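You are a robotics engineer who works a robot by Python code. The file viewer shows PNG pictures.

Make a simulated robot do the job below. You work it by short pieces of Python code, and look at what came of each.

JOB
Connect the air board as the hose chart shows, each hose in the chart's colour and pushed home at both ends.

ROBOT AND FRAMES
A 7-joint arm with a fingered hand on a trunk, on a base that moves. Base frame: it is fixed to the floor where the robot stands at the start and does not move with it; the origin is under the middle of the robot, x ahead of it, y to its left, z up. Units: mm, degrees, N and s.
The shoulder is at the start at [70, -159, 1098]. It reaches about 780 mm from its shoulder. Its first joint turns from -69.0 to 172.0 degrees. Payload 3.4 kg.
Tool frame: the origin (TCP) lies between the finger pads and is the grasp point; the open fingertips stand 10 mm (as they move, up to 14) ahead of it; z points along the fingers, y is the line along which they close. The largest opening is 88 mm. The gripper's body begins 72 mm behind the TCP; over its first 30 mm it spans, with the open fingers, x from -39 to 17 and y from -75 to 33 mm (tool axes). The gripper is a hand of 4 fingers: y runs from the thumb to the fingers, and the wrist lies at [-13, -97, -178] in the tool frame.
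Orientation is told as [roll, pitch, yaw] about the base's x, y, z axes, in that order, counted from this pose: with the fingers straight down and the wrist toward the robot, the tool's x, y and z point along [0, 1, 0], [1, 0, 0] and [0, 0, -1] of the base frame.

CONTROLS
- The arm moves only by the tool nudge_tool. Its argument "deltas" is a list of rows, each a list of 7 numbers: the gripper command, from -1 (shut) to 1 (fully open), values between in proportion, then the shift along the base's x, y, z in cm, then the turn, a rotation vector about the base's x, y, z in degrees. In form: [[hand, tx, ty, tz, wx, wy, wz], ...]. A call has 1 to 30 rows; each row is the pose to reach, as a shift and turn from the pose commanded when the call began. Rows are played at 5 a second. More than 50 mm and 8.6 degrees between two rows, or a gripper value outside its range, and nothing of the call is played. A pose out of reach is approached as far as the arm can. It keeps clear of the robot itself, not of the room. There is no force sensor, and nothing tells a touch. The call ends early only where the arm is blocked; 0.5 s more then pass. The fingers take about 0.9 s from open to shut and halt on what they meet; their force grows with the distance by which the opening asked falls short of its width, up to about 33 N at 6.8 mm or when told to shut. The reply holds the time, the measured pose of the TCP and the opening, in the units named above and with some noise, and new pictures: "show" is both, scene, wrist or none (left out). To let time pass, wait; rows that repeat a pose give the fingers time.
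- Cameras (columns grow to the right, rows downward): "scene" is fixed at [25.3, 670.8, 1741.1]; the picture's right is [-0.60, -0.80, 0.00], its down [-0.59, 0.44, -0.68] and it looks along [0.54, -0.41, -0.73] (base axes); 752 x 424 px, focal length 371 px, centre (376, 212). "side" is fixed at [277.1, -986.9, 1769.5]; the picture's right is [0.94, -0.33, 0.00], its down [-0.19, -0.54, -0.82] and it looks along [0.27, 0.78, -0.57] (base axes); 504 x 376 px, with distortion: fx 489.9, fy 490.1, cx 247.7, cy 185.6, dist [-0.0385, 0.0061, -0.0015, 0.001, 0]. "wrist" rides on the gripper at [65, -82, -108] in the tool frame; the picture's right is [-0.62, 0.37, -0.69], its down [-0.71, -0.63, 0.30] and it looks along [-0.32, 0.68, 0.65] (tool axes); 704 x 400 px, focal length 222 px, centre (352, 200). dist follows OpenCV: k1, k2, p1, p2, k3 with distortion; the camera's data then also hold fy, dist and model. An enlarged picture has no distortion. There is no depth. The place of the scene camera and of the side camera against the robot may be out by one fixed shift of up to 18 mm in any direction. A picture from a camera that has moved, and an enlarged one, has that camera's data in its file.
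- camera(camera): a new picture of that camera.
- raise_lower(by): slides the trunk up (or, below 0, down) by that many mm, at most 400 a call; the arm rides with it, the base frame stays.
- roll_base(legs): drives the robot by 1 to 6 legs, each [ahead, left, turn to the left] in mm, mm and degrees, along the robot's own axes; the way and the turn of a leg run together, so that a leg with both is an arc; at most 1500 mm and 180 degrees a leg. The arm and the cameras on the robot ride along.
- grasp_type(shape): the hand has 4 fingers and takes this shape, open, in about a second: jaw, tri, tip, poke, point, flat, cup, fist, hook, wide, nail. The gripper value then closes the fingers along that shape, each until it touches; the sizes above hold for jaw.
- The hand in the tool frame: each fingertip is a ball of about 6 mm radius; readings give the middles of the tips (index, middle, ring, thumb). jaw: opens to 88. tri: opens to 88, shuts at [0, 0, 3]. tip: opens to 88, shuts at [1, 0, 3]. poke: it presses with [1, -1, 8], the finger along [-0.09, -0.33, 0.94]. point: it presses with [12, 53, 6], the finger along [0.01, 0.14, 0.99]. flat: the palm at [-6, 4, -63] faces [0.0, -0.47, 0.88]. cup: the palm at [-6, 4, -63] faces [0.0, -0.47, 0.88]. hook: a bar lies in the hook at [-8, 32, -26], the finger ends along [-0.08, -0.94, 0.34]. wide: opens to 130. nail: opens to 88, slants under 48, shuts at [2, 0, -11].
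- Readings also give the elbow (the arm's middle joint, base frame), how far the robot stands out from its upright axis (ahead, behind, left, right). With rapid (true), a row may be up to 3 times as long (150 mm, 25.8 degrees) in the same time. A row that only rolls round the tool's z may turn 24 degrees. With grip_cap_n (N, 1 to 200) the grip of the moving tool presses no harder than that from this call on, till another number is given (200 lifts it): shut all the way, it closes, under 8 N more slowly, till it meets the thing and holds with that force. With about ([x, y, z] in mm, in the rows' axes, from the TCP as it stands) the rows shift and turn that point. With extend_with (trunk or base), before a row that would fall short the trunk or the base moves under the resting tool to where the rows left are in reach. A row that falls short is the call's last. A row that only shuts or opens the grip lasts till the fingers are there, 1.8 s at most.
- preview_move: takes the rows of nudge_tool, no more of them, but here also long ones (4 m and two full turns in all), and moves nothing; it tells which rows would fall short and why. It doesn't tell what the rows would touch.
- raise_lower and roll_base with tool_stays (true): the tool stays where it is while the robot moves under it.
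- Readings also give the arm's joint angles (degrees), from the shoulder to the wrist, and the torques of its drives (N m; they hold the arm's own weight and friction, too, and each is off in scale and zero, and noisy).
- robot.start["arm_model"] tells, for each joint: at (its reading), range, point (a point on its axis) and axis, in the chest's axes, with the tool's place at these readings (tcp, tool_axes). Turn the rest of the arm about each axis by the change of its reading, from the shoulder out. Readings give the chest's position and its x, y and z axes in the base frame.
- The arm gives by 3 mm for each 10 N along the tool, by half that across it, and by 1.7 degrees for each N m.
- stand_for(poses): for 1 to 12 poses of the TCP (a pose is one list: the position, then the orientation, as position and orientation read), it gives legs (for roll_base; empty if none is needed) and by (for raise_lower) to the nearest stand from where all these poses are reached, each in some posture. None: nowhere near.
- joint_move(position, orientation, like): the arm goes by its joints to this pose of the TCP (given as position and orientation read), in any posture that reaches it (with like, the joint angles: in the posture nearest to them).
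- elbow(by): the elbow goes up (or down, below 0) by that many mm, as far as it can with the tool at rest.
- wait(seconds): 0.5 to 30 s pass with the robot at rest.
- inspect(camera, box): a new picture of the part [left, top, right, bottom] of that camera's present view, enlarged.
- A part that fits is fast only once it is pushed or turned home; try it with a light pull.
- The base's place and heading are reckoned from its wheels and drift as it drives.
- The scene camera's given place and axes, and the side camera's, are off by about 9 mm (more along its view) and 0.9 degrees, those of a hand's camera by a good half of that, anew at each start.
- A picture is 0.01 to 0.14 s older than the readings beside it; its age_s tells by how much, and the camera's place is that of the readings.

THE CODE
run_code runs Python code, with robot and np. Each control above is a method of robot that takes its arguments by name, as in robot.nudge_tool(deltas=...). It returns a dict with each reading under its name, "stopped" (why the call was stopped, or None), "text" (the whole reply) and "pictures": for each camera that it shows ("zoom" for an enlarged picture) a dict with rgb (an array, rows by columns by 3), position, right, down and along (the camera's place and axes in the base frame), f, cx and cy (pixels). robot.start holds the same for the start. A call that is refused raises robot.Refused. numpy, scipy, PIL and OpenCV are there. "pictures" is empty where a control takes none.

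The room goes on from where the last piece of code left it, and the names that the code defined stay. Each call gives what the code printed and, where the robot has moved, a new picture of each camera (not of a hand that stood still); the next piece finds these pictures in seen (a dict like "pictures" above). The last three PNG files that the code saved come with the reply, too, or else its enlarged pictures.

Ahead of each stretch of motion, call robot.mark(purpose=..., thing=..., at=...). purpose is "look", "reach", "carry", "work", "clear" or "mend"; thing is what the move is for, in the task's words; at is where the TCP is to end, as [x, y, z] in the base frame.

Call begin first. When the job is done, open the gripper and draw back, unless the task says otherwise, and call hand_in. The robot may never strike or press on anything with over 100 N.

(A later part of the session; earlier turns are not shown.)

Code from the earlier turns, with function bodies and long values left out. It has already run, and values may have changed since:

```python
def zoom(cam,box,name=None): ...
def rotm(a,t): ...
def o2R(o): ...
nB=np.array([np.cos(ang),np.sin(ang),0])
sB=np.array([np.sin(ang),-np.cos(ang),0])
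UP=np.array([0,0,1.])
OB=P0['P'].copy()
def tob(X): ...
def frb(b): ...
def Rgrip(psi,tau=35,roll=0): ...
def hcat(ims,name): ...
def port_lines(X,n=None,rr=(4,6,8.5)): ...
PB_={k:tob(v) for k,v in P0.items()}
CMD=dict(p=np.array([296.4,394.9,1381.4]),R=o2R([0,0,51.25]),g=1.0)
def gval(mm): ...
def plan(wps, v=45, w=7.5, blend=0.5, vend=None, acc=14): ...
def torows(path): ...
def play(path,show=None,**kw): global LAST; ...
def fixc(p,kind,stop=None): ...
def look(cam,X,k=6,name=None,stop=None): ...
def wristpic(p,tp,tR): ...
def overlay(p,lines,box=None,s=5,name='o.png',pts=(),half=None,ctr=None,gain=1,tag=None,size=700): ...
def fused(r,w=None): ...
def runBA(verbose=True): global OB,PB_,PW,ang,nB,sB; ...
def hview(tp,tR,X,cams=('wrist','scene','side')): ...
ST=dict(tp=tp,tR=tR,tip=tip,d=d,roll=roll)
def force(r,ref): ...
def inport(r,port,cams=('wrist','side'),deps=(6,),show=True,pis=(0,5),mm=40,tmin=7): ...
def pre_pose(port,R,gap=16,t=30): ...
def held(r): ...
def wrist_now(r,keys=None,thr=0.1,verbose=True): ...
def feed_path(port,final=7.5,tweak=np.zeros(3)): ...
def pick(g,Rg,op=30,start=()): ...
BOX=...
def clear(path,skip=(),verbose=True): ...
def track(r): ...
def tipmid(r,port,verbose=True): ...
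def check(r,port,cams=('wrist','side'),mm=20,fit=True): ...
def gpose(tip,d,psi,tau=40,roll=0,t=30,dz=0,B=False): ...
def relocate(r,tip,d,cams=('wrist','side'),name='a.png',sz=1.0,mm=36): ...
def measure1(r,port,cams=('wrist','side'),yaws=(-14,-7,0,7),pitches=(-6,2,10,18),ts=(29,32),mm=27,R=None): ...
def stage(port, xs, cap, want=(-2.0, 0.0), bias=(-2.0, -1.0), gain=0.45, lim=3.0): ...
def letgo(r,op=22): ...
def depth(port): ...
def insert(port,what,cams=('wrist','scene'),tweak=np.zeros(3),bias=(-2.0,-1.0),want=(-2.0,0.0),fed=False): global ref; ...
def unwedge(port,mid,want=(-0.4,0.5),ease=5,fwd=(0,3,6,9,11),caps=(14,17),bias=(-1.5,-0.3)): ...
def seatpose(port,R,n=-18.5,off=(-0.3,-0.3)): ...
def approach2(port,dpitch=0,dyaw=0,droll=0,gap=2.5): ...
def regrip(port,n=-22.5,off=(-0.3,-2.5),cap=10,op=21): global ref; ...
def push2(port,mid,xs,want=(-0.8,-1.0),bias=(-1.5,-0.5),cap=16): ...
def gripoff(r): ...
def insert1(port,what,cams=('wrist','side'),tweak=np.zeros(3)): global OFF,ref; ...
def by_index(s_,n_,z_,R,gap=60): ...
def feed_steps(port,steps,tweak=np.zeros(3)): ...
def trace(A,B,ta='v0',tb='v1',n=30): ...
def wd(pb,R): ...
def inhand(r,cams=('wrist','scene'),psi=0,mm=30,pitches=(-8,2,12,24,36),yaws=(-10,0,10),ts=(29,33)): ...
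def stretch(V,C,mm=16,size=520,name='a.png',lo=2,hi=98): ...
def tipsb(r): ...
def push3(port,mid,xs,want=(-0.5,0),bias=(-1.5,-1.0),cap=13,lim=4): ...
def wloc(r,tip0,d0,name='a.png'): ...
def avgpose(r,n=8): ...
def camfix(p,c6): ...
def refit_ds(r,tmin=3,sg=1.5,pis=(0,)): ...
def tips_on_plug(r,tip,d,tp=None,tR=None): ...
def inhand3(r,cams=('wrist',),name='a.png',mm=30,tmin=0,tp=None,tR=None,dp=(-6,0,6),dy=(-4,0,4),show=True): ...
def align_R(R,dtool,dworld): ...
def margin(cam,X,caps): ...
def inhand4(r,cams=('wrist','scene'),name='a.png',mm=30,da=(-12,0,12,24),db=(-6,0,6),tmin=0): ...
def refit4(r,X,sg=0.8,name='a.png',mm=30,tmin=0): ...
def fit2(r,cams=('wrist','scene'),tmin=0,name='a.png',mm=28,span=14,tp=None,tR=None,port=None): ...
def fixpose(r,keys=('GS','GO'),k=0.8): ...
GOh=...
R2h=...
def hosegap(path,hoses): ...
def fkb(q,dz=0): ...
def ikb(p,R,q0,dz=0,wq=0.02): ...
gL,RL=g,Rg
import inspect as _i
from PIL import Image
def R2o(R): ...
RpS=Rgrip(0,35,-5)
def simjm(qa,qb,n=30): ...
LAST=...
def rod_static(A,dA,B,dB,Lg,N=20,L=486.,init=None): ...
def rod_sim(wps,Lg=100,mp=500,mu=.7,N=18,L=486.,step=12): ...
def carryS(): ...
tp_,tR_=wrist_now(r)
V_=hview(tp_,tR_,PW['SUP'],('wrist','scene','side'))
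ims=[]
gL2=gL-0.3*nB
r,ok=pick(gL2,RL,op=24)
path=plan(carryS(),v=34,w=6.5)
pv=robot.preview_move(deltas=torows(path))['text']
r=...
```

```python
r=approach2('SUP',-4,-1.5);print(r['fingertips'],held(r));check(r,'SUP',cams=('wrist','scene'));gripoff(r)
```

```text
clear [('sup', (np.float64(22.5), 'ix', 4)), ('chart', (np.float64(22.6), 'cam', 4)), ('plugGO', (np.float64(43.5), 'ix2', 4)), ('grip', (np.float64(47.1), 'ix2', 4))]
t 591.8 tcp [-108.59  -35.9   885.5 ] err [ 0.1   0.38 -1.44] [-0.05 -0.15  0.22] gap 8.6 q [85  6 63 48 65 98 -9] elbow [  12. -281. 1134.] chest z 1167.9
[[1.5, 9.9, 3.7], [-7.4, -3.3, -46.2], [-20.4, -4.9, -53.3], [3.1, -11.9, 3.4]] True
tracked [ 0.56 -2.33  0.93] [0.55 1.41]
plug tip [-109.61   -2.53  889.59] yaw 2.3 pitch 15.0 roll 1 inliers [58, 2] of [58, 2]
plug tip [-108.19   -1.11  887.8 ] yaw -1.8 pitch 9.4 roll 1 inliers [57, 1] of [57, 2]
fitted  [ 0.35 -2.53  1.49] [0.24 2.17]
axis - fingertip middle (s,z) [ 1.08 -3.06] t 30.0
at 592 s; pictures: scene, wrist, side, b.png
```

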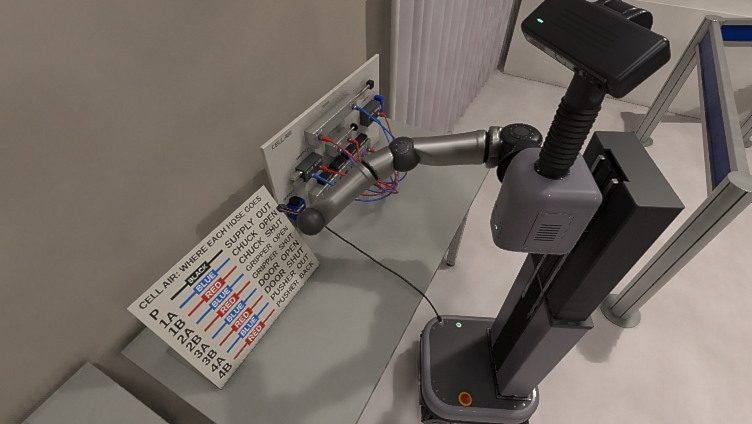

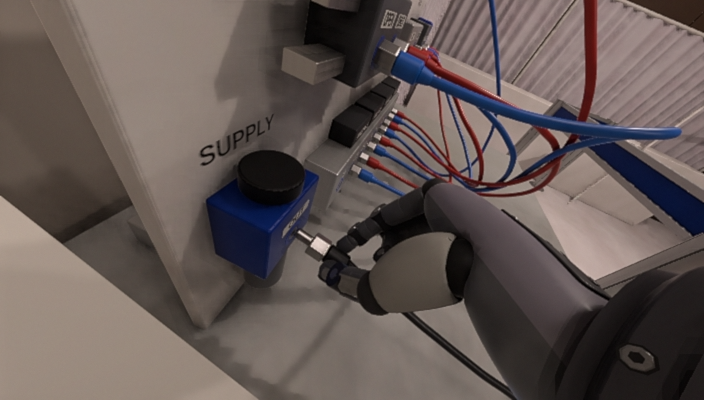

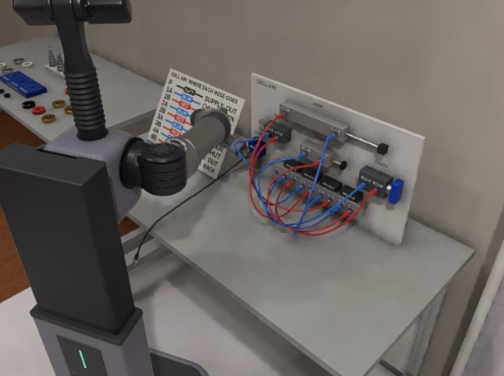

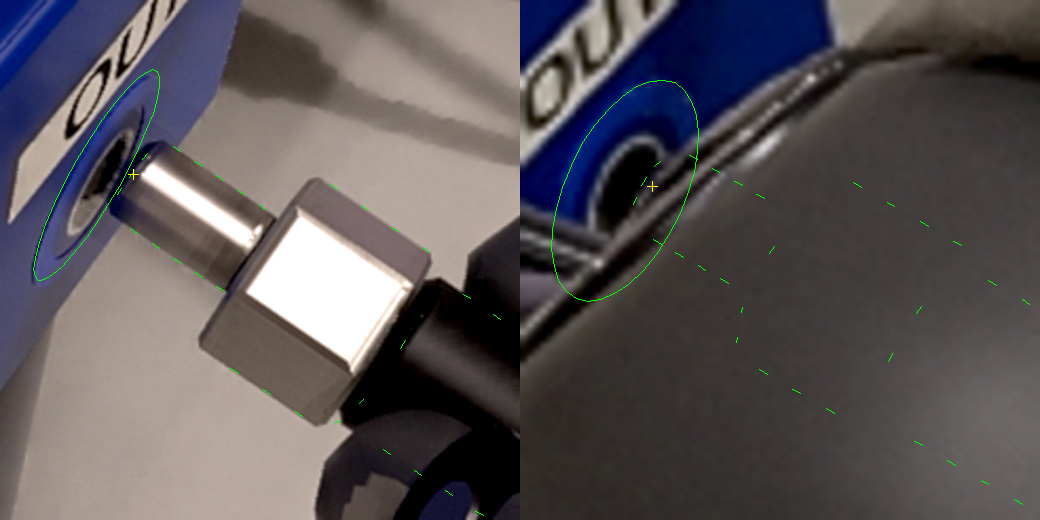

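```python
ST['tip']=ST['tip']+0.1*sB-0.25*UP;ST['d']=rotm(sB,np.radians(-1.0))@ST['d']
robot.mark(purpose='work',thing='push black hose home in SUPPLY OUT',at=pre_pose('SUP',CMD['R'],-12,30).tolist())
ref=dict(r);r=play(feed_path('SUP'));print('F',force(r,ref),r['fingertips']);inport(r,'SUP',cams=('wrist',));mid=tipmid(r,'SUP')
```

```text
t 594.7 tcp [-109.86  -27.81  893.3 ] err [ 0.47 -0.61  0.05] [-0.05 -0.15  0.22] gap 0.3 q [ 85   4  63  44  65  98 -12] elbow [   8. -281. 1133.] chest z 1167.9
F [ 0.14 -0.83  0.55] [[1.9, 3.5, 4.5], [-8.1, -2.8, -45.4], [-20.7, -6.3, -51.0], [-1.6, -4.4, 2.8]]
ports [] corr [0. 0. 0.] res -1.0
plug tip [-110.47    4.41  890.74] yaw 17.8 pitch 25.4 roll -6 inliers [12] of [12]
plug tip [-109.4     5.08  889.58] yaw 5.1 pitch 11.0 roll 19 inliers [11] of [12]
tips rel port [  3.24 -23.74   2.16] [ -4.66 -27.49   1.09] tool err [-0.19 -0.44 -0.45]
index [  3.2  -23.75   2.16] thumb [ -4.7  -27.5    1.09] mid [ -0.75 -25.63   1.63]
at 596 s; pictures: scene, wrist, side, b.png
```

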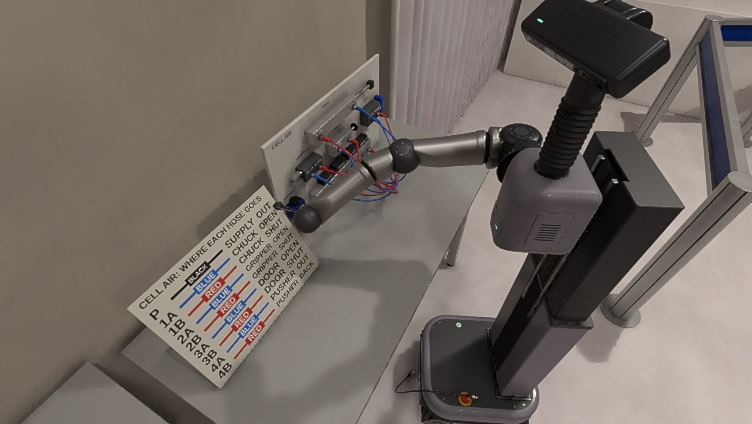

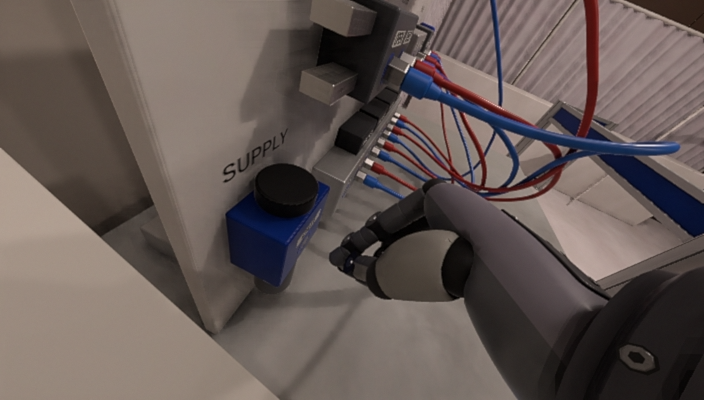

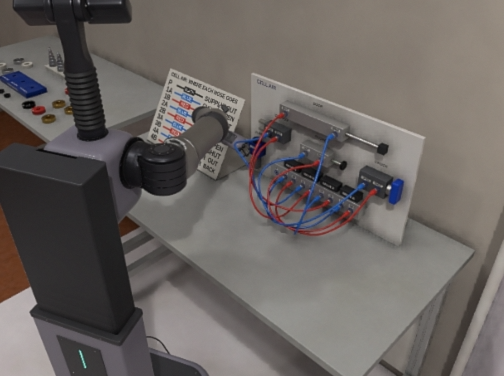

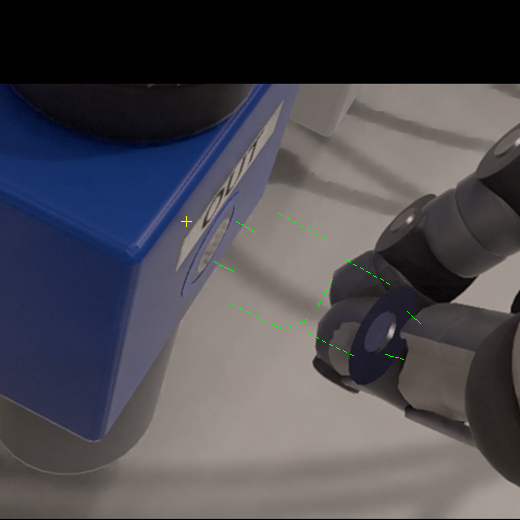

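```python
pz=zoom('scene',[370,320,530,424]);Image.fromarray(np.clip(pz['rgb'].astype(float)*1.5,0,255).astype(np.uint8)).resize((pz['rgb'].shape[1]*2,pz['rgb'].shape[0]*2),Image.LANCZOS).save('a.png')
pz2=zoom('side',[110,290,230,376]);Image.fromarray(np.clip(pz2['rgb'].astype(float)*1.5,0,255).astype(np.uint8)).resize((pz2['rgb'].shape[1]*2,pz2['rgb'].shape[0]*2),Image.LANCZOS).save('b.png')
print(pz['rgb'].shape,pz2['rgb'].shape,LAST['text'])
```

```text
(424, 752, 3) (376, 504, 3) clock: 594.7
position: [768.5, 392.9, 893.3]
orientation: [31.1, -5.2, -64.8]
finger_gap: 0.3
shape: tip
fingertips: [[1.9, 3.5, 4.5], [-8.1, -2.8, -45.4], [-20.7, -6.3, -51.0], [-1.6, -4.4, 2.8]]
joint angles: [85.3, 4.5, 62.9, 43.7, 64.9, 97.7, -11.9]
joint torques: [14.03, -0.13, 2.81, -1.53, -0.5, 0.32, -0.05]
elbow: [593.0, 175.8, 1132.8]
joints allow a turn about the tool's z of: [20.0, -270.0]
trunk travel left (down, up): [-791.0, 49.0]
robot x, y, heading: [251.0, 4.2, 51.3]
stands out: [690.0, 255.0, 261.0, 251.0]
chest position: [252.6, 1.9, 1167.9]
chest axes: [[0.6266, 0.7794, -0.0011], [-0.7794, 0.6266, 0.0006], [0.0012, 0.0005, 1.0]]
at 596 s; pictures: a.png, b.png
```

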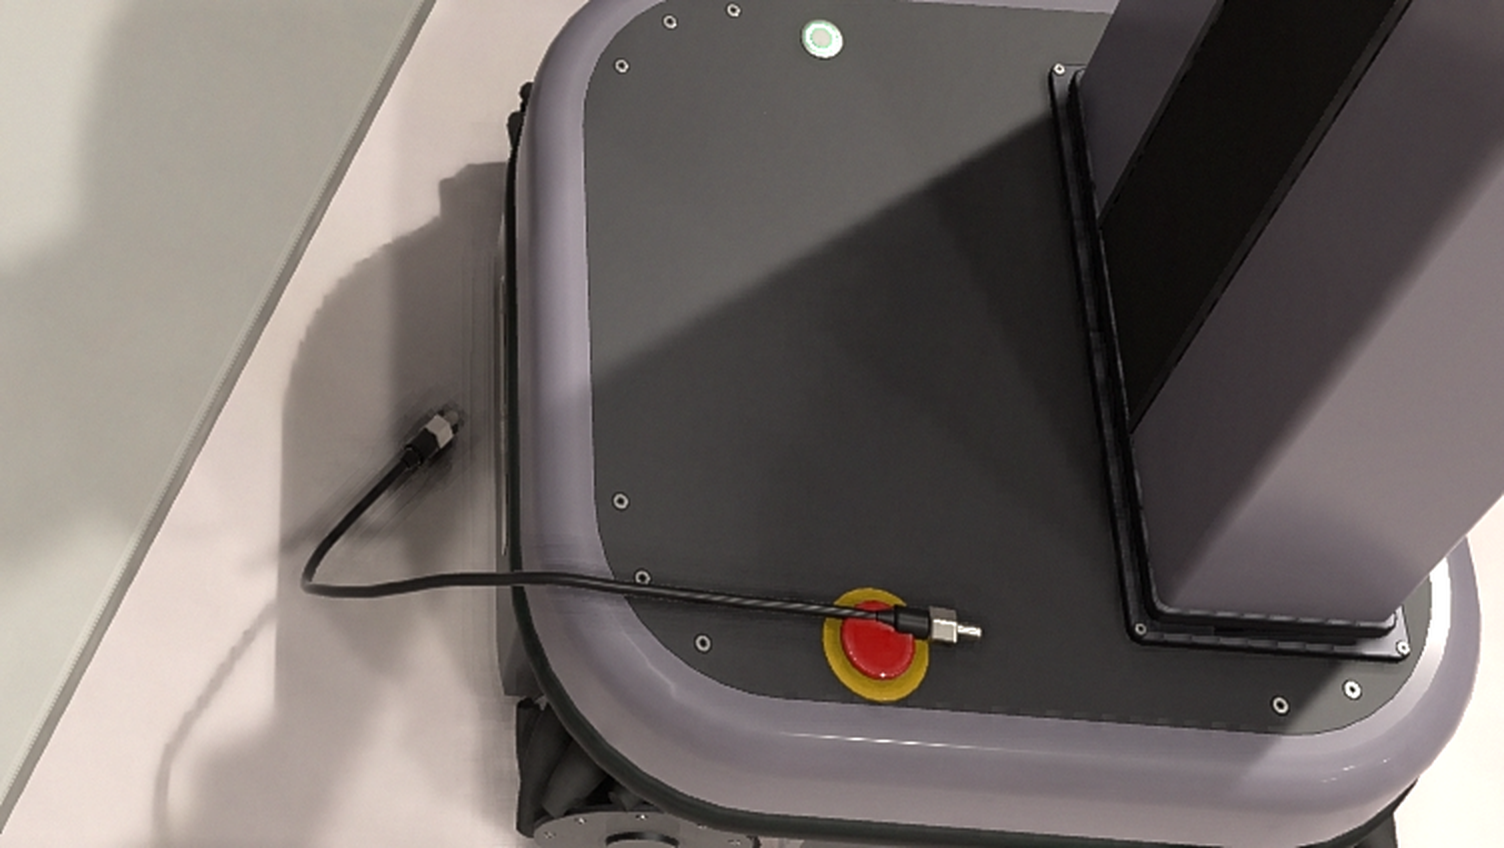

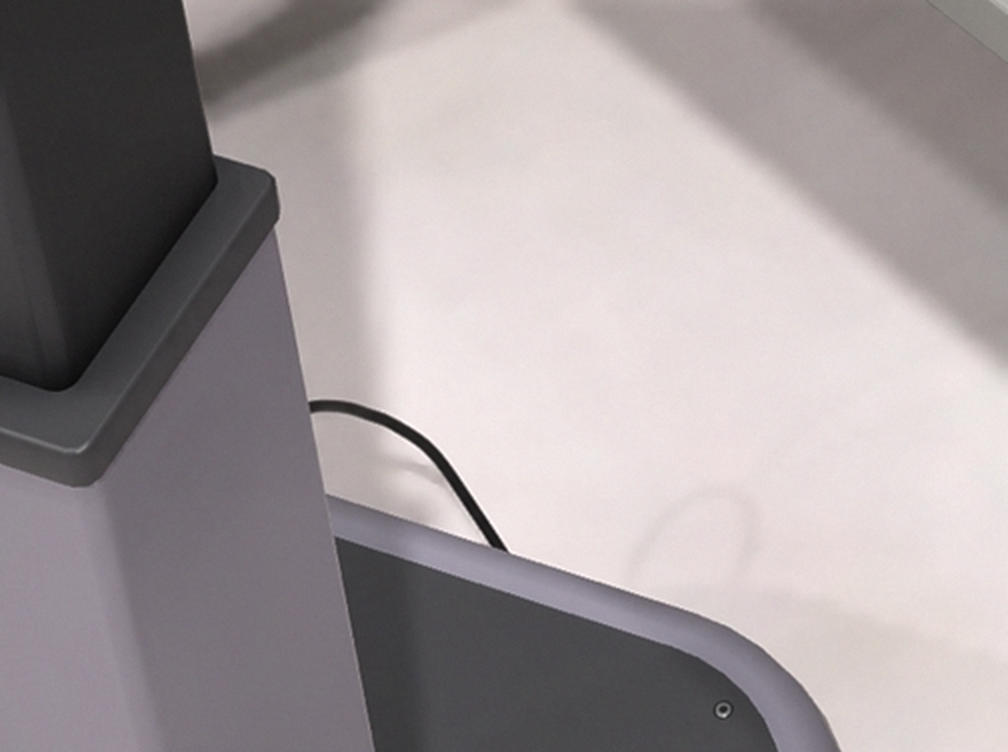

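```python
pa=robot.camera(camera='scene')['pictures']['scene'];pb=robot.camera(camera='side')['pictures']['side']
A_=fixc(pa,'scene');B_=fixc(pb,'side')
def onz(P_,uv,z):
    d_=P_['along']+P_['right']*(uv[0]-P_['cx'])/P_['f']+P_['down']*(uv[1]-P_['cy'])/P_['f'];return P_['position']+d_*(z-P_['position'][2])/d_[2]
def torob(X,pose=None):
    x_,y_,h_=pose or LAST['robot x, y, heading'];c_,s_=np.cos(np.radians(h_)),np.sin(np.radians(h_));v=np.array(X,float)-[x_,y_,0];return np.array([c_*v[0]+s_*v[1],-s_*v[0]+c_*v[1],v[2]])
def frrob(v,pose=None):
    x_,y_,h_=pose or LAST['robot x, y, heading'];c_,s_=np.cos(np.radians(h_)),np.sin(np.radians(h_));return np.array([x_+c_*v[0]-s_*v[1],y_+s_*v[0]+c_*v[1],v[2]])
for nm,uv in [('post1',(623,312)),('post2',(639,138)),('legR',(450,262))]:
    X_=onz(A_,uv,0);print(nm,X_,tob(X_),torob(X_))
PZ=fixc(pz,'scene')
for z_ in (180,220,260):
    print(z_,[np.round(torob(onz(PZ,np.array(uv)/2,z_))).tolist() for uv in [(620,500),(622,66),(703,643),(1280,705),(878,640),(975,632)]])
print('floor plug',torob(onz(PZ,(228,208),4)),tob(onz(PZ,(228,208),4)))
Image.fromarray(pa['rgb']).resize((1504,848),Image.LANCZOS).save('a.png')
Image.fromarray(pb['rgb']).resize((1260,940),Image.LANCZOS).save('b.png')
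Image.fromarray(robot.start['pictures']['scene']['rgb']).resize((1504,848),Image.LANCZOS).save('c.png')
```

```text
post1 [  44.72 -889.      0.  ] [  722.11 -1242.29     0.  ] [-826.06 -397.48    0.  ]
post2 [  804.15 -2397.25    -0.  ] [ 2410.68 -1224.94    -0.  ] [-1528.31 -1933.18    -0.  ]
legR [ 779.74 -379.75    0.  ] [ 588.73 -358.1     0.  ] [  30.94 -652.7     0.  ]
180 [[172.0, 66.0, 180.0], [162.0, -161.0, 180.0], [135.0, 130.0, 180.0], [-134.0, 139.0, 180.0], [52.0, 123.0, 180.0], [5.0, 116.0, 180.0]]
220 [[177.0, 80.0, 220.0], [167.0, -141.0, 220.0], [141.0, 142.0, 220.0], [-121.0, 151.0, 220.0], [60.0, 135.0, 220.0], [15.0, 129.0, 220.0]]
260 [[182.0, 94.0, 260.0], [172.0, -121.0, 260.0], [147.0, 154.0, 260.0], [-108.0, 163.0, 260.0], [68.0, 147.0, 260.0], [24.0, 141.0, 260.0]]
floor plug [239.23 -33.32   4.  ] [ -60.44 -432.93    4.  ]
at 596 s; pictures: a.png, b.png, c.png
```

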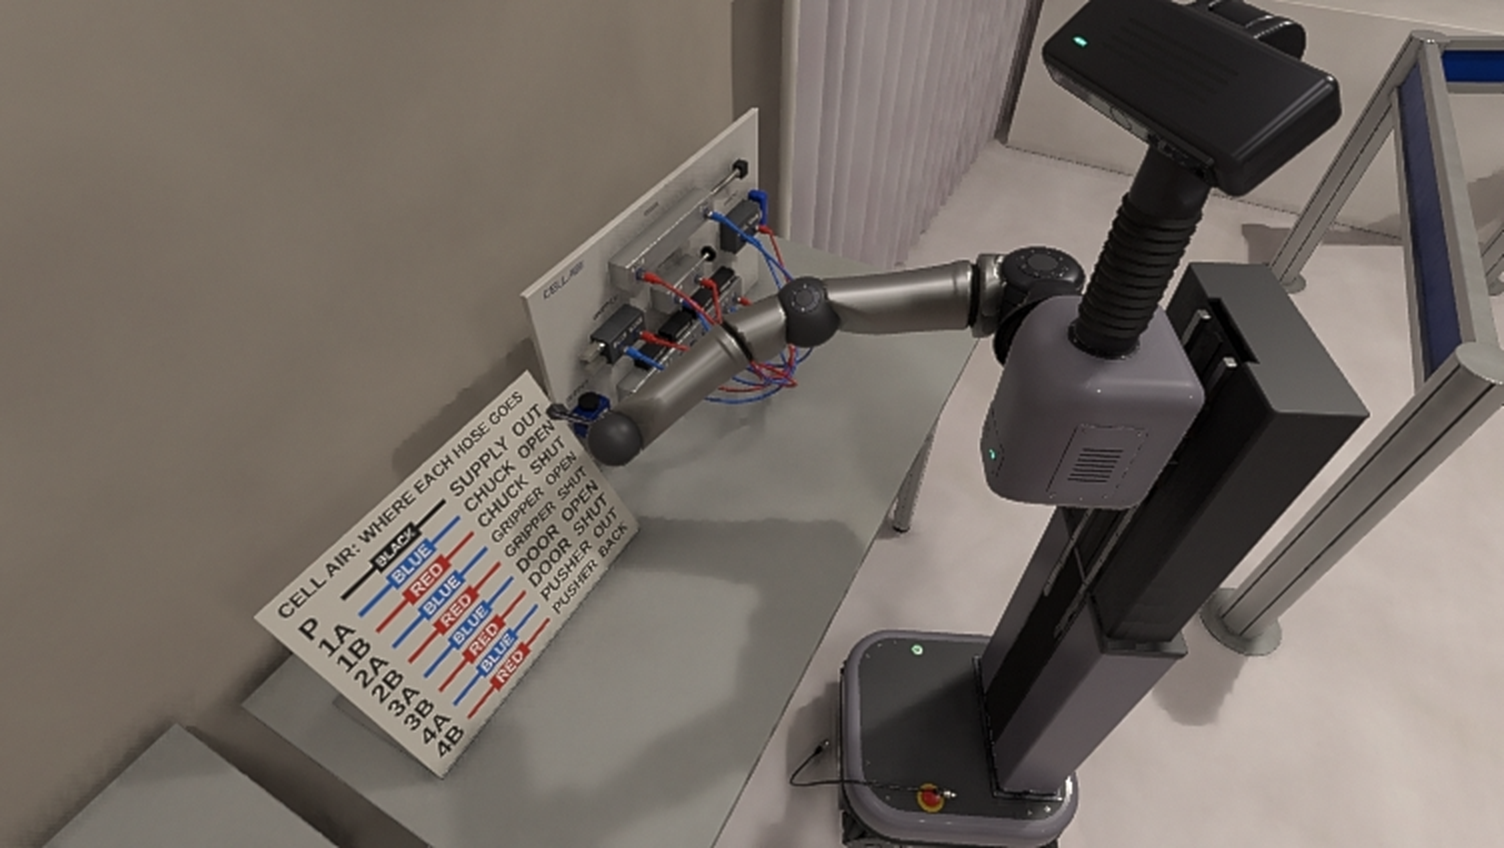

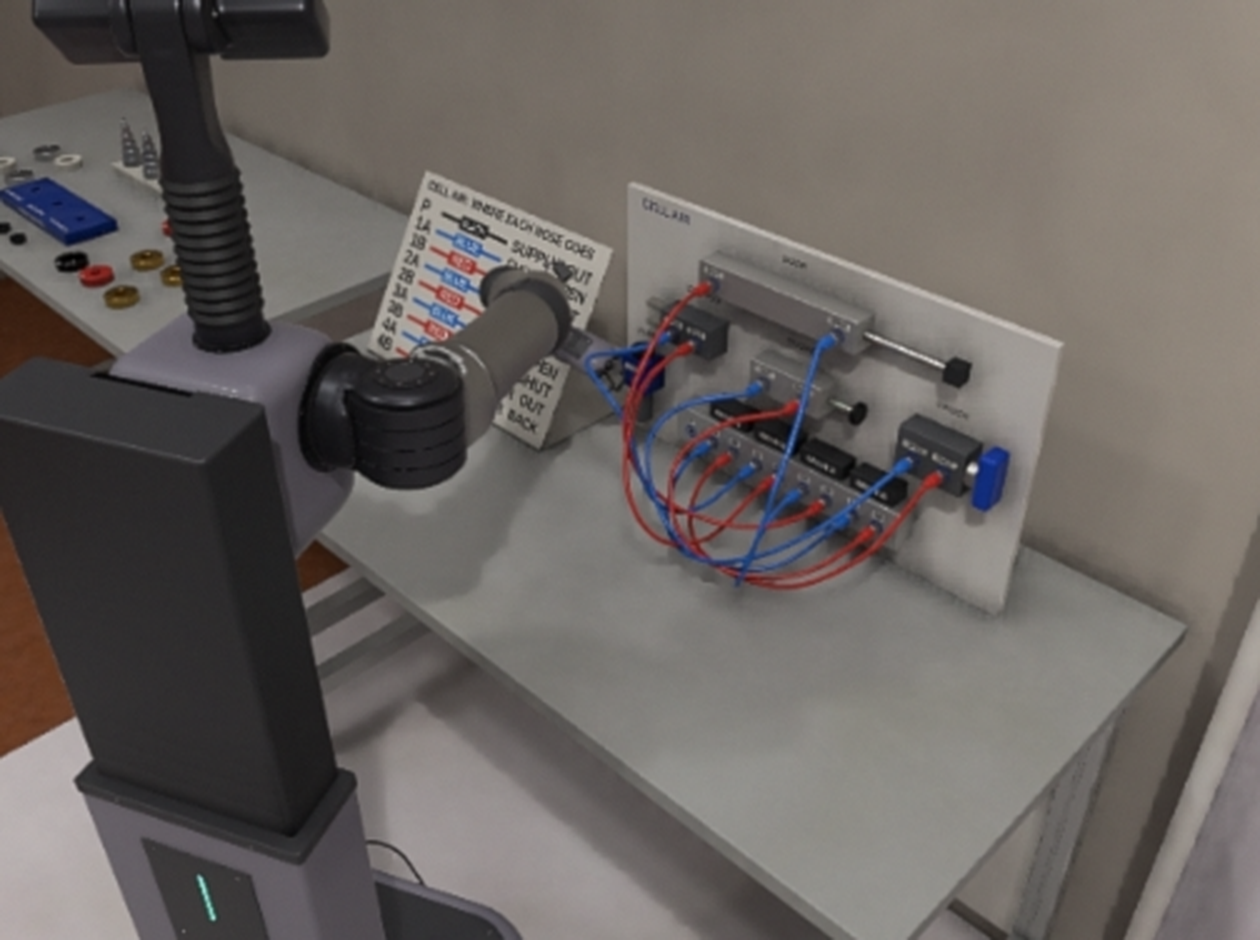

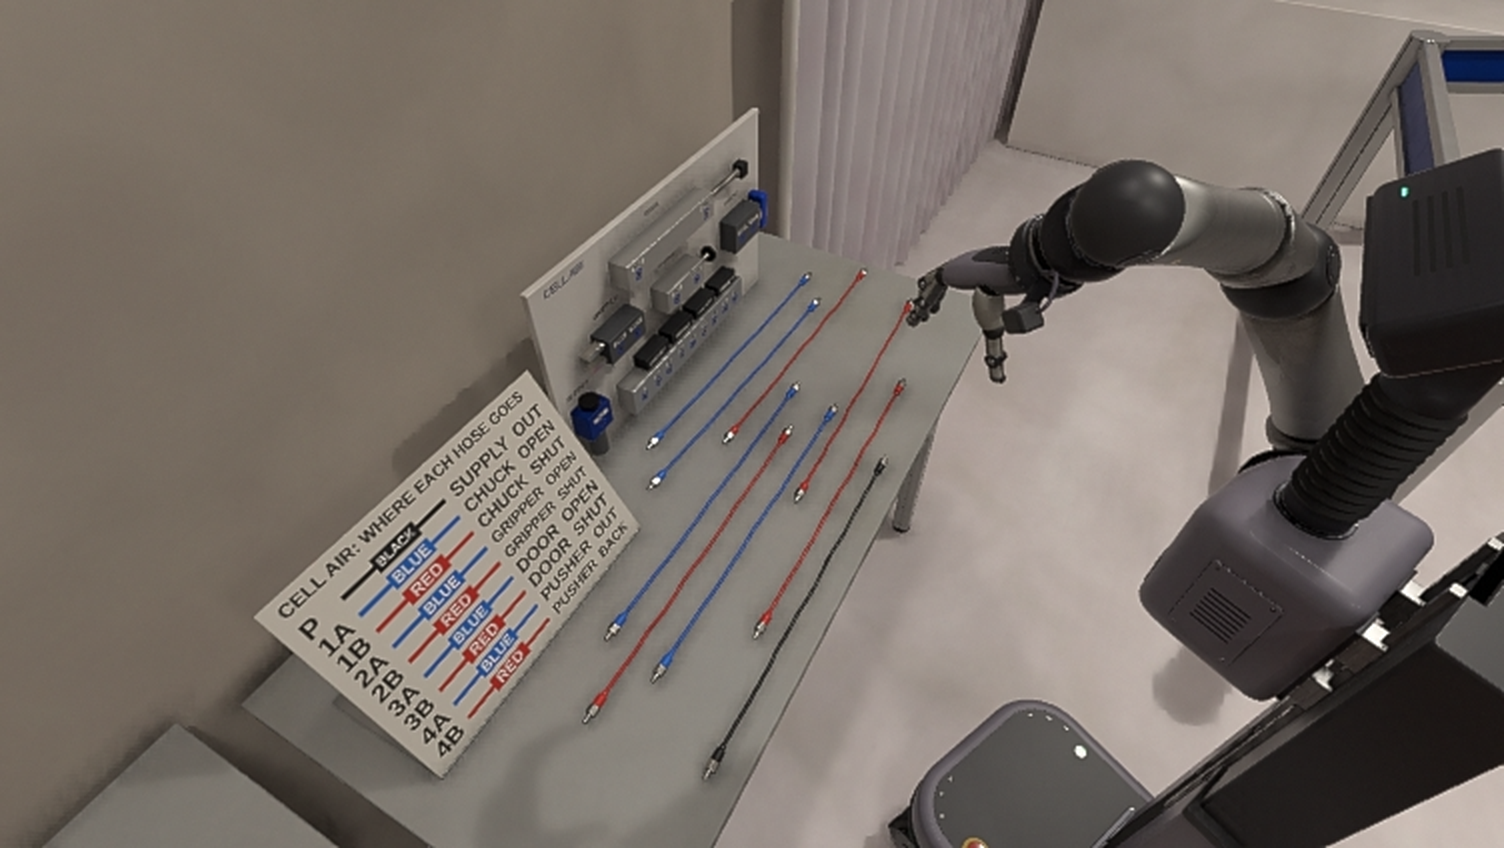

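```python
POSE0=list(LAST['robot x, y, heading'])
path=plan([(frb([-120,-110,893]),Rgrip(0,30,-5),gval(30),30),(frb([-150,-300,900]),Rgrip(20,10,-5),gval(40))],v=42);clear(path);print(hosegap(path,[GOh,R2h]))
pv=robot.preview_move(deltas=torows(path))['text'];print(pv[:60])
if pv.startswith('every row'):
    robot.mark(purpose='mend',thing='black hose, fallen off the table',at=path[-1][0].tolist())
    r=play(path);print(r['stands out'])
```

```text
clear [('chart', (np.float64(35.2), 'th', 0)), ('sup', (np.float64(37.9), 'ix', 0)), ('plugGO', (np.float64(44.7), 'ix2', 0)), ('grip', (np.float64(59.6), 'ix2', 0))]
(np.float64(42.3), 'ix2', 1, 0)
every row is in reach
fingertips at the last pose, as now be
t 599.1 tcp [-150.12 -301.01  899.8 ] err [-0.12 -1.01 -0.2 ] [0.07 0.07 0.26] gap 39.4 q [105   0  57 100  98  99  10] elbow [  -7. -294. 1224.] chest z 1165.6
[470.0, 255.0, 261.0, 251.0]
at 599 s; pictures: scene, wrist, side
```

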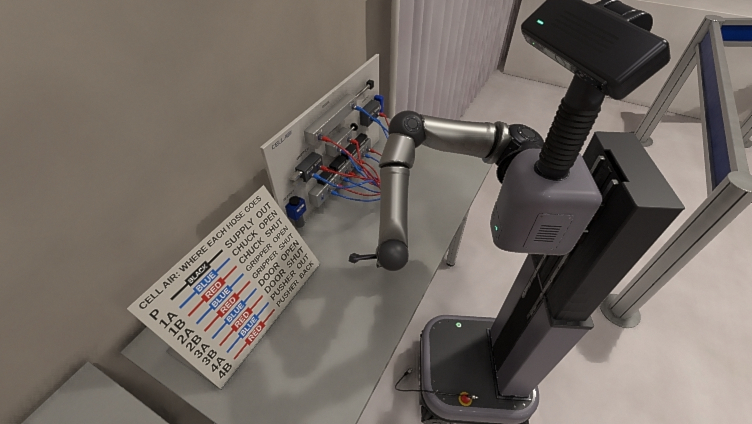

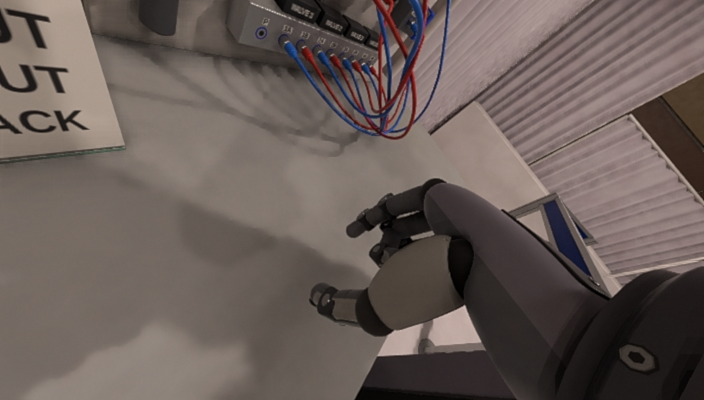

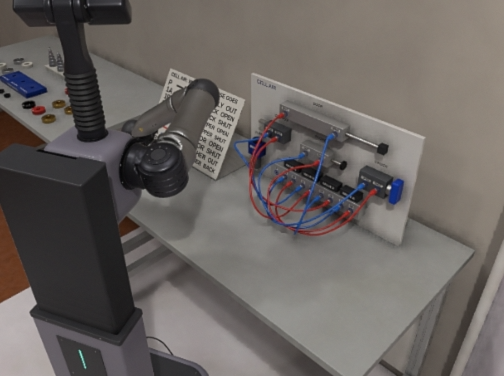

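```python
REF0=dict(read={k:v for k,v in LAST.items() if k!='pictures'},deck=zoom('scene',[410,305,545,424]),deck2=zoom('scene',[415,300,515,360]),col=zoom('side',[20,290,220,376]),chest=zoom('scene',[480,130,690,270]),sidech=zoom('side',[0,110,210,266]),OB=OB.copy(),sB=sB.copy(),nB=nB.copy(),CMD=dict(CMD))
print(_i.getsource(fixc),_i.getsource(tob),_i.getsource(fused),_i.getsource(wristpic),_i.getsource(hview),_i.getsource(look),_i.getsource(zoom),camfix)
robot.mark(purpose='mend',thing='black hose, fallen off the table',at=frrob(torob(CMD['p'])-[400,0,0]).tolist())
r=robot.roll_base(legs=[[-400,0,0]]);LAST=r;print(r['text'])
```

```text
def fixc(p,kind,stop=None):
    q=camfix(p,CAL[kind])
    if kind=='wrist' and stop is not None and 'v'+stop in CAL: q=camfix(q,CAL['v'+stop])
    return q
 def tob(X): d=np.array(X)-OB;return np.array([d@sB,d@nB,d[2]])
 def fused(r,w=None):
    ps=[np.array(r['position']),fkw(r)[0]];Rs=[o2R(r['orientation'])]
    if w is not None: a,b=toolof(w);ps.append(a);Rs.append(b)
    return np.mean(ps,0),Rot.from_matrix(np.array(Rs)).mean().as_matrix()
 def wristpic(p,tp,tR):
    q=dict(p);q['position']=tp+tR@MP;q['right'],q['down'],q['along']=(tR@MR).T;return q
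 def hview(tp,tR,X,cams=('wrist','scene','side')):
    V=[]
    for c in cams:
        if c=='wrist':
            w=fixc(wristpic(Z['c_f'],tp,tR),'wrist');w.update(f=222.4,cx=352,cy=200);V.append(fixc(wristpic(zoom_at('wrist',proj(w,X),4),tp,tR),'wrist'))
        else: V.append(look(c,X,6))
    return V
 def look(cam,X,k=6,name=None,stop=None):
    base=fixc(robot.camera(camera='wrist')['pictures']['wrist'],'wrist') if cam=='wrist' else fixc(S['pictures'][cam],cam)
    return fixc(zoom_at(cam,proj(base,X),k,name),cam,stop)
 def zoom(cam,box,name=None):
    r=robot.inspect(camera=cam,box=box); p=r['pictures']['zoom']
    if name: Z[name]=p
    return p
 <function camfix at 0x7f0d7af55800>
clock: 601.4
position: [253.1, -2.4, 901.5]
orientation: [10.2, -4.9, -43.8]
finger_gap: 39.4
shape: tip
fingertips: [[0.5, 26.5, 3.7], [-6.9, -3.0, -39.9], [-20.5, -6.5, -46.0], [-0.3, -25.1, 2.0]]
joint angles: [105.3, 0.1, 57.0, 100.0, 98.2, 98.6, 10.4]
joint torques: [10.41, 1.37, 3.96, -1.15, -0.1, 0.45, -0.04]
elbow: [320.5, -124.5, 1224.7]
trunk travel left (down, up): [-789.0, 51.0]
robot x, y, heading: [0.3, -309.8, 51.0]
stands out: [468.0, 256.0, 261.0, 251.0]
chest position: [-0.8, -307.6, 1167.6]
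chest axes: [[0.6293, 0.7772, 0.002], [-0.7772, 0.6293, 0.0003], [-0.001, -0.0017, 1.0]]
at 601 s; pictures: scene, wrist, side, 2608_zoom.png, 2609_zoom.png, 2610_zoom.png
```

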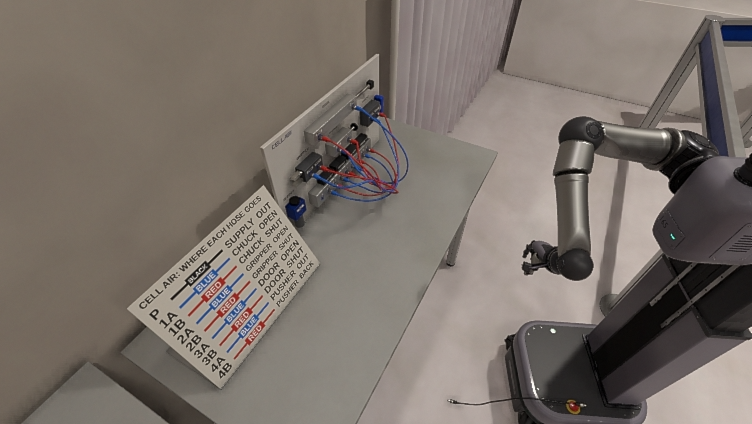

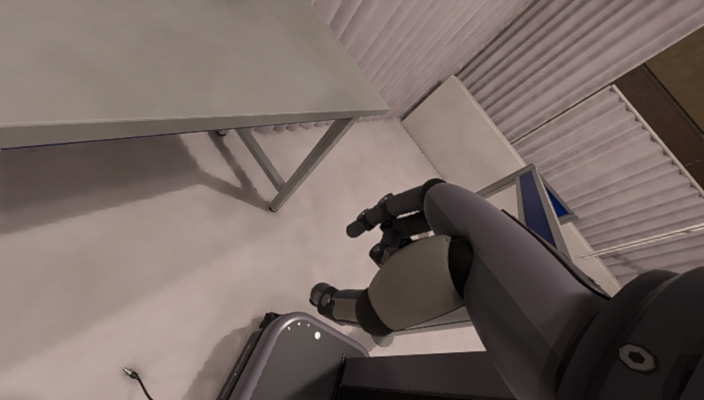

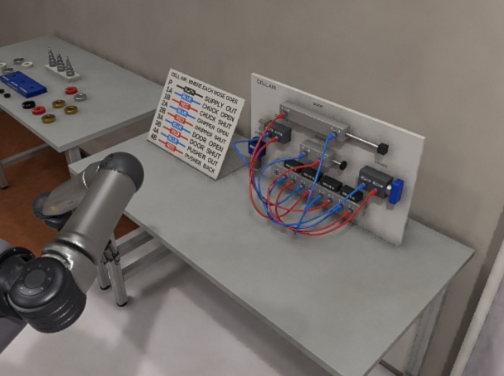

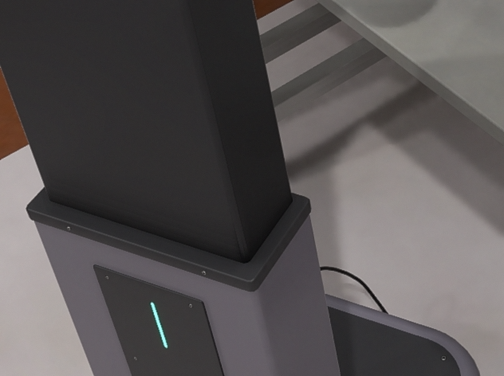

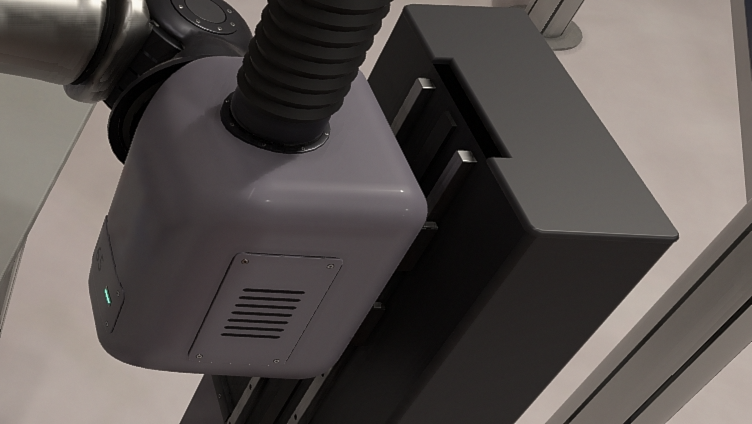

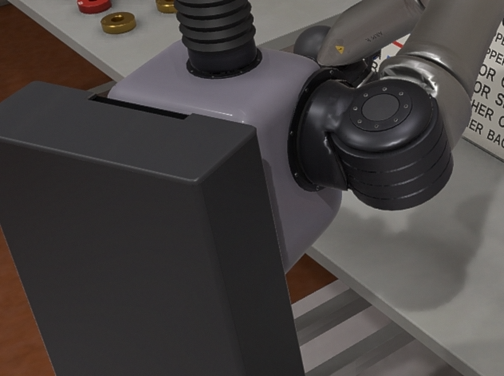

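```python
def sync(r):
    CMD.update(p=np.array(r['position'],float),R=o2R(r['orientation']))
sync(r)
def up2(p_,name,g=1.4): Image.fromarray(np.clip(p_['rgb'].astype(float)*g,0,255).astype(np.uint8)).resize((p_['rgb'].shape[1]*2,p_['rgb'].shape[0]*2),Image.LANCZOS).save(name)
pz=zoom('scene',[435,330,602,424]);up2(pz,'a.png');PZ=fixc(pz,'scene')
pw=zoom('wrist',[90,310,250,400]);up2(pw,'b.png');PWz=fixc(pw,'wrist')
print(r['text'])
```

```text
clock: 601.4
position: [253.1, -2.4, 901.5]
orientation: [10.2, -4.9, -43.8]
finger_gap: 39.4
shape: tip
fingertips: [[0.5, 26.5, 3.7], [-6.9, -3.0, -39.9], [-20.5, -6.5, -46.0], [-0.3, -25.1, 2.0]]
joint angles: [105.3, 0.1, 57.0, 100.0, 98.2, 98.6, 10.4]
joint torques: [10.41, 1.37, 3.96, -1.15, -0.1, 0.45, -0.04]
elbow: [320.5, -124.5, 1224.7]
trunk travel left (down, up): [-789.0, 51.0]
robot x, y, heading: [0.3, -309.8, 51.0]
stands out: [468.0, 256.0, 261.0, 251.0]
chest position: [-0.8, -307.6, 1167.6]
chest axes: [[0.6293, 0.7772, 0.002], [-0.7772, 0.6293, 0.0003], [-0.001, -0.0017, 1.0]]
at 602 s; pictures: a.png, b.png
```

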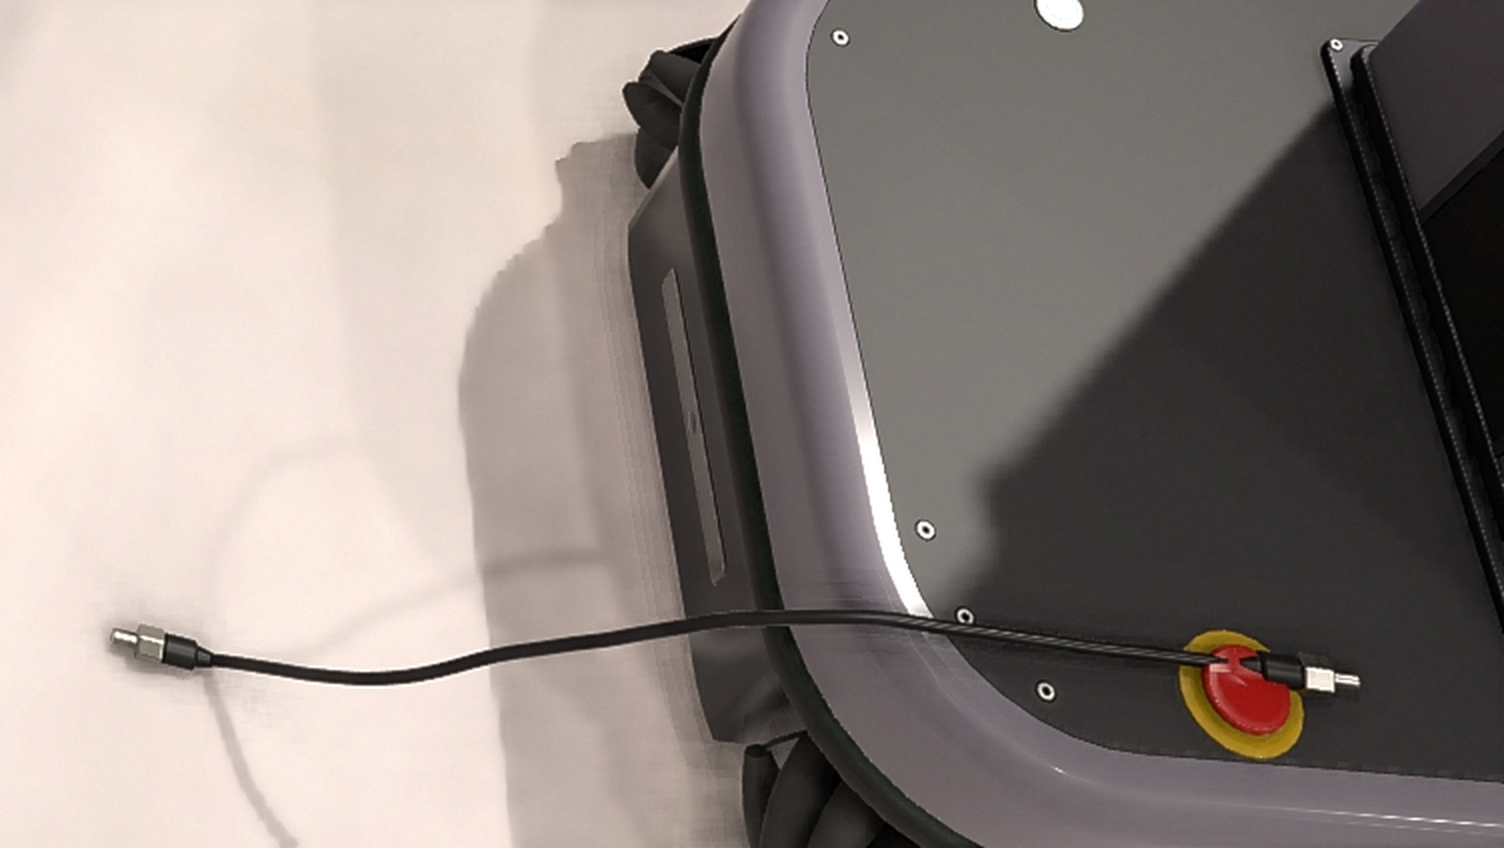

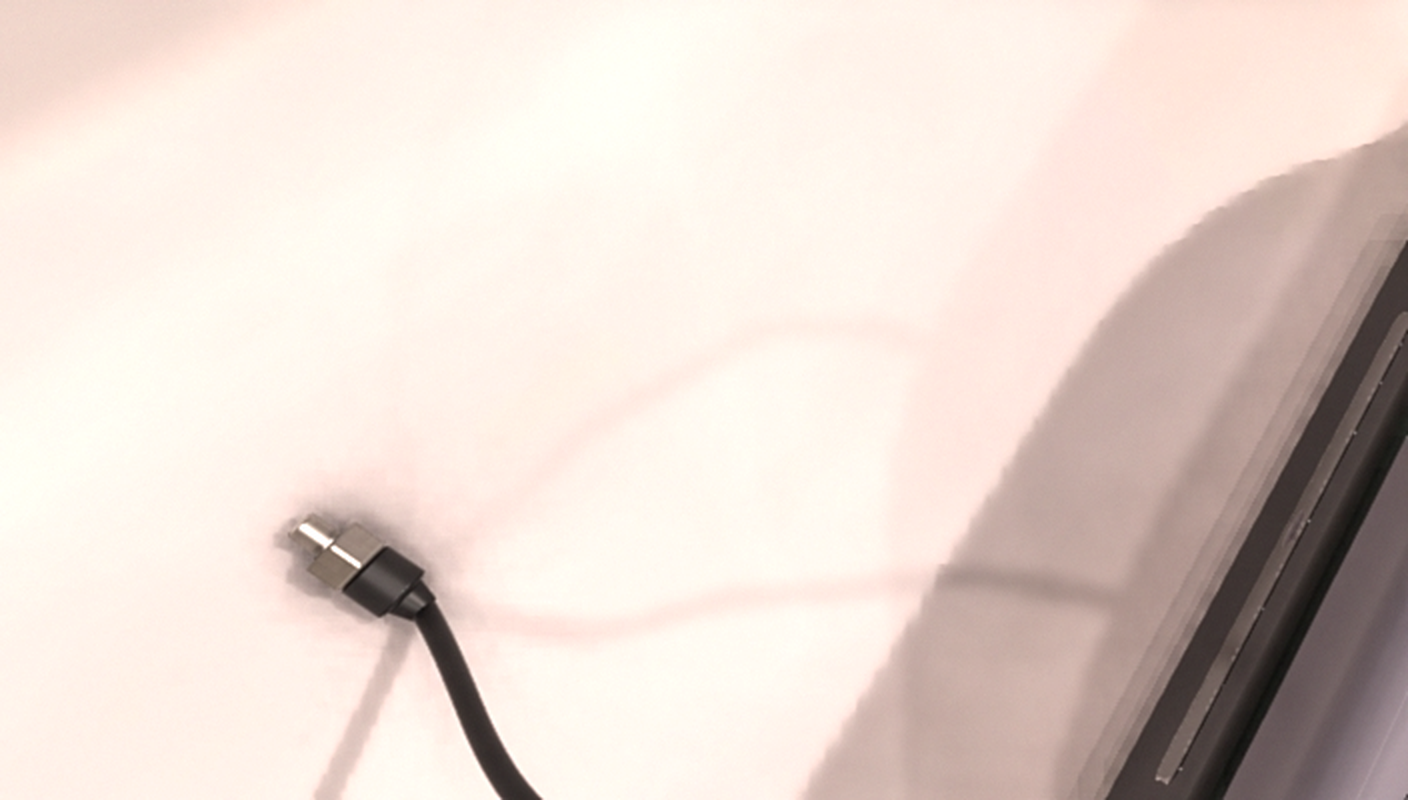

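```python
POSE1=list(r['robot x, y, heading'])
def rayof(P_,uv):
    d_=P_['along']+P_['right']*(uv[0]-P_['cx'])/P_['f']+P_['down']*(uv[1]-P_['cy'])/P_['f'];return np.array(P_['position'],float),d_/np.linalg.norm(d_)
def tri2(rays):
    A__=sum(np.eye(3)-np.outer(d_,d_) for _,d_ in rays);b__=sum((np.eye(3)-np.outer(d_,d_))@o_ for o_,d_ in rays);X_=np.linalg.solve(A__,b__)
    return X_,[round(np.linalg.norm(np.cross(X_-o_,d_)),1) for o_,d_ in rays]
def rrob(ray,pose): o_,d_=ray;a_=torob(o_,pose);return a_,torob(o_+d_,pose)-a_
old=fixc(REF0['deck'],'scene');up2(REF0['deck'],'c.png')
X_,e_=tri2([rayof(PZ,(111/2,637/2)),rayof(PWz,(298/2,522/2))]);print('floor plug tip',torob(X_),e_)
X_,e_=tri2([rayof(PZ,(212/2,660/2)),rayof(PWz,(424/2,610/2))]);print('floor plug cone',torob(X_),e_)
for z_ in (240,260,280,300):
    print(z_,[np.round(torob(onz(PZ,np.array(uv)/2,z_))).tolist() for uv in [(926,530),(840,37),(1046,690),(1358,680),(1228,664),(880,618)]])
```

```text
floor plug tip [493.46  88.66   7.34] [np.float64(4.0), np.float64(4.0)]
floor plug cone [446.67  96.72  11.82] [np.float64(4.1), np.float64(4.1)]
240 [[188.0, 90.0, 240.0], [178.0, -129.0, 240.0], [153.0, 150.0, 240.0], [24.0, 137.0, 240.0], [75.0, 135.0, 240.0], [214.0, 127.0, 240.0]]
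260 [[195.0, 97.0, 260.0], [186.0, -119.0, 260.0], [161.0, 156.0, 260.0], [34.0, 144.0, 260.0], [85.0, 141.0, 260.0], [222.0, 133.0, 260.0]]
280 [[203.0, 104.0, 280.0], [194.0, -109.0, 280.0], [169.0, 162.0, 280.0], [44.0, 150.0, 280.0], [94.0, 147.0, 280.0], [229.0, 140.0, 280.0]]
300 [[211.0, 111.0, 300.0], [202.0, -99.0, 300.0], [177.0, 168.0, 300.0], [54.0, 156.0, 300.0], [103.0, 154.0, 300.0], [237.0, 146.0, 300.0]]
at 602 s; pictures: c.png
```

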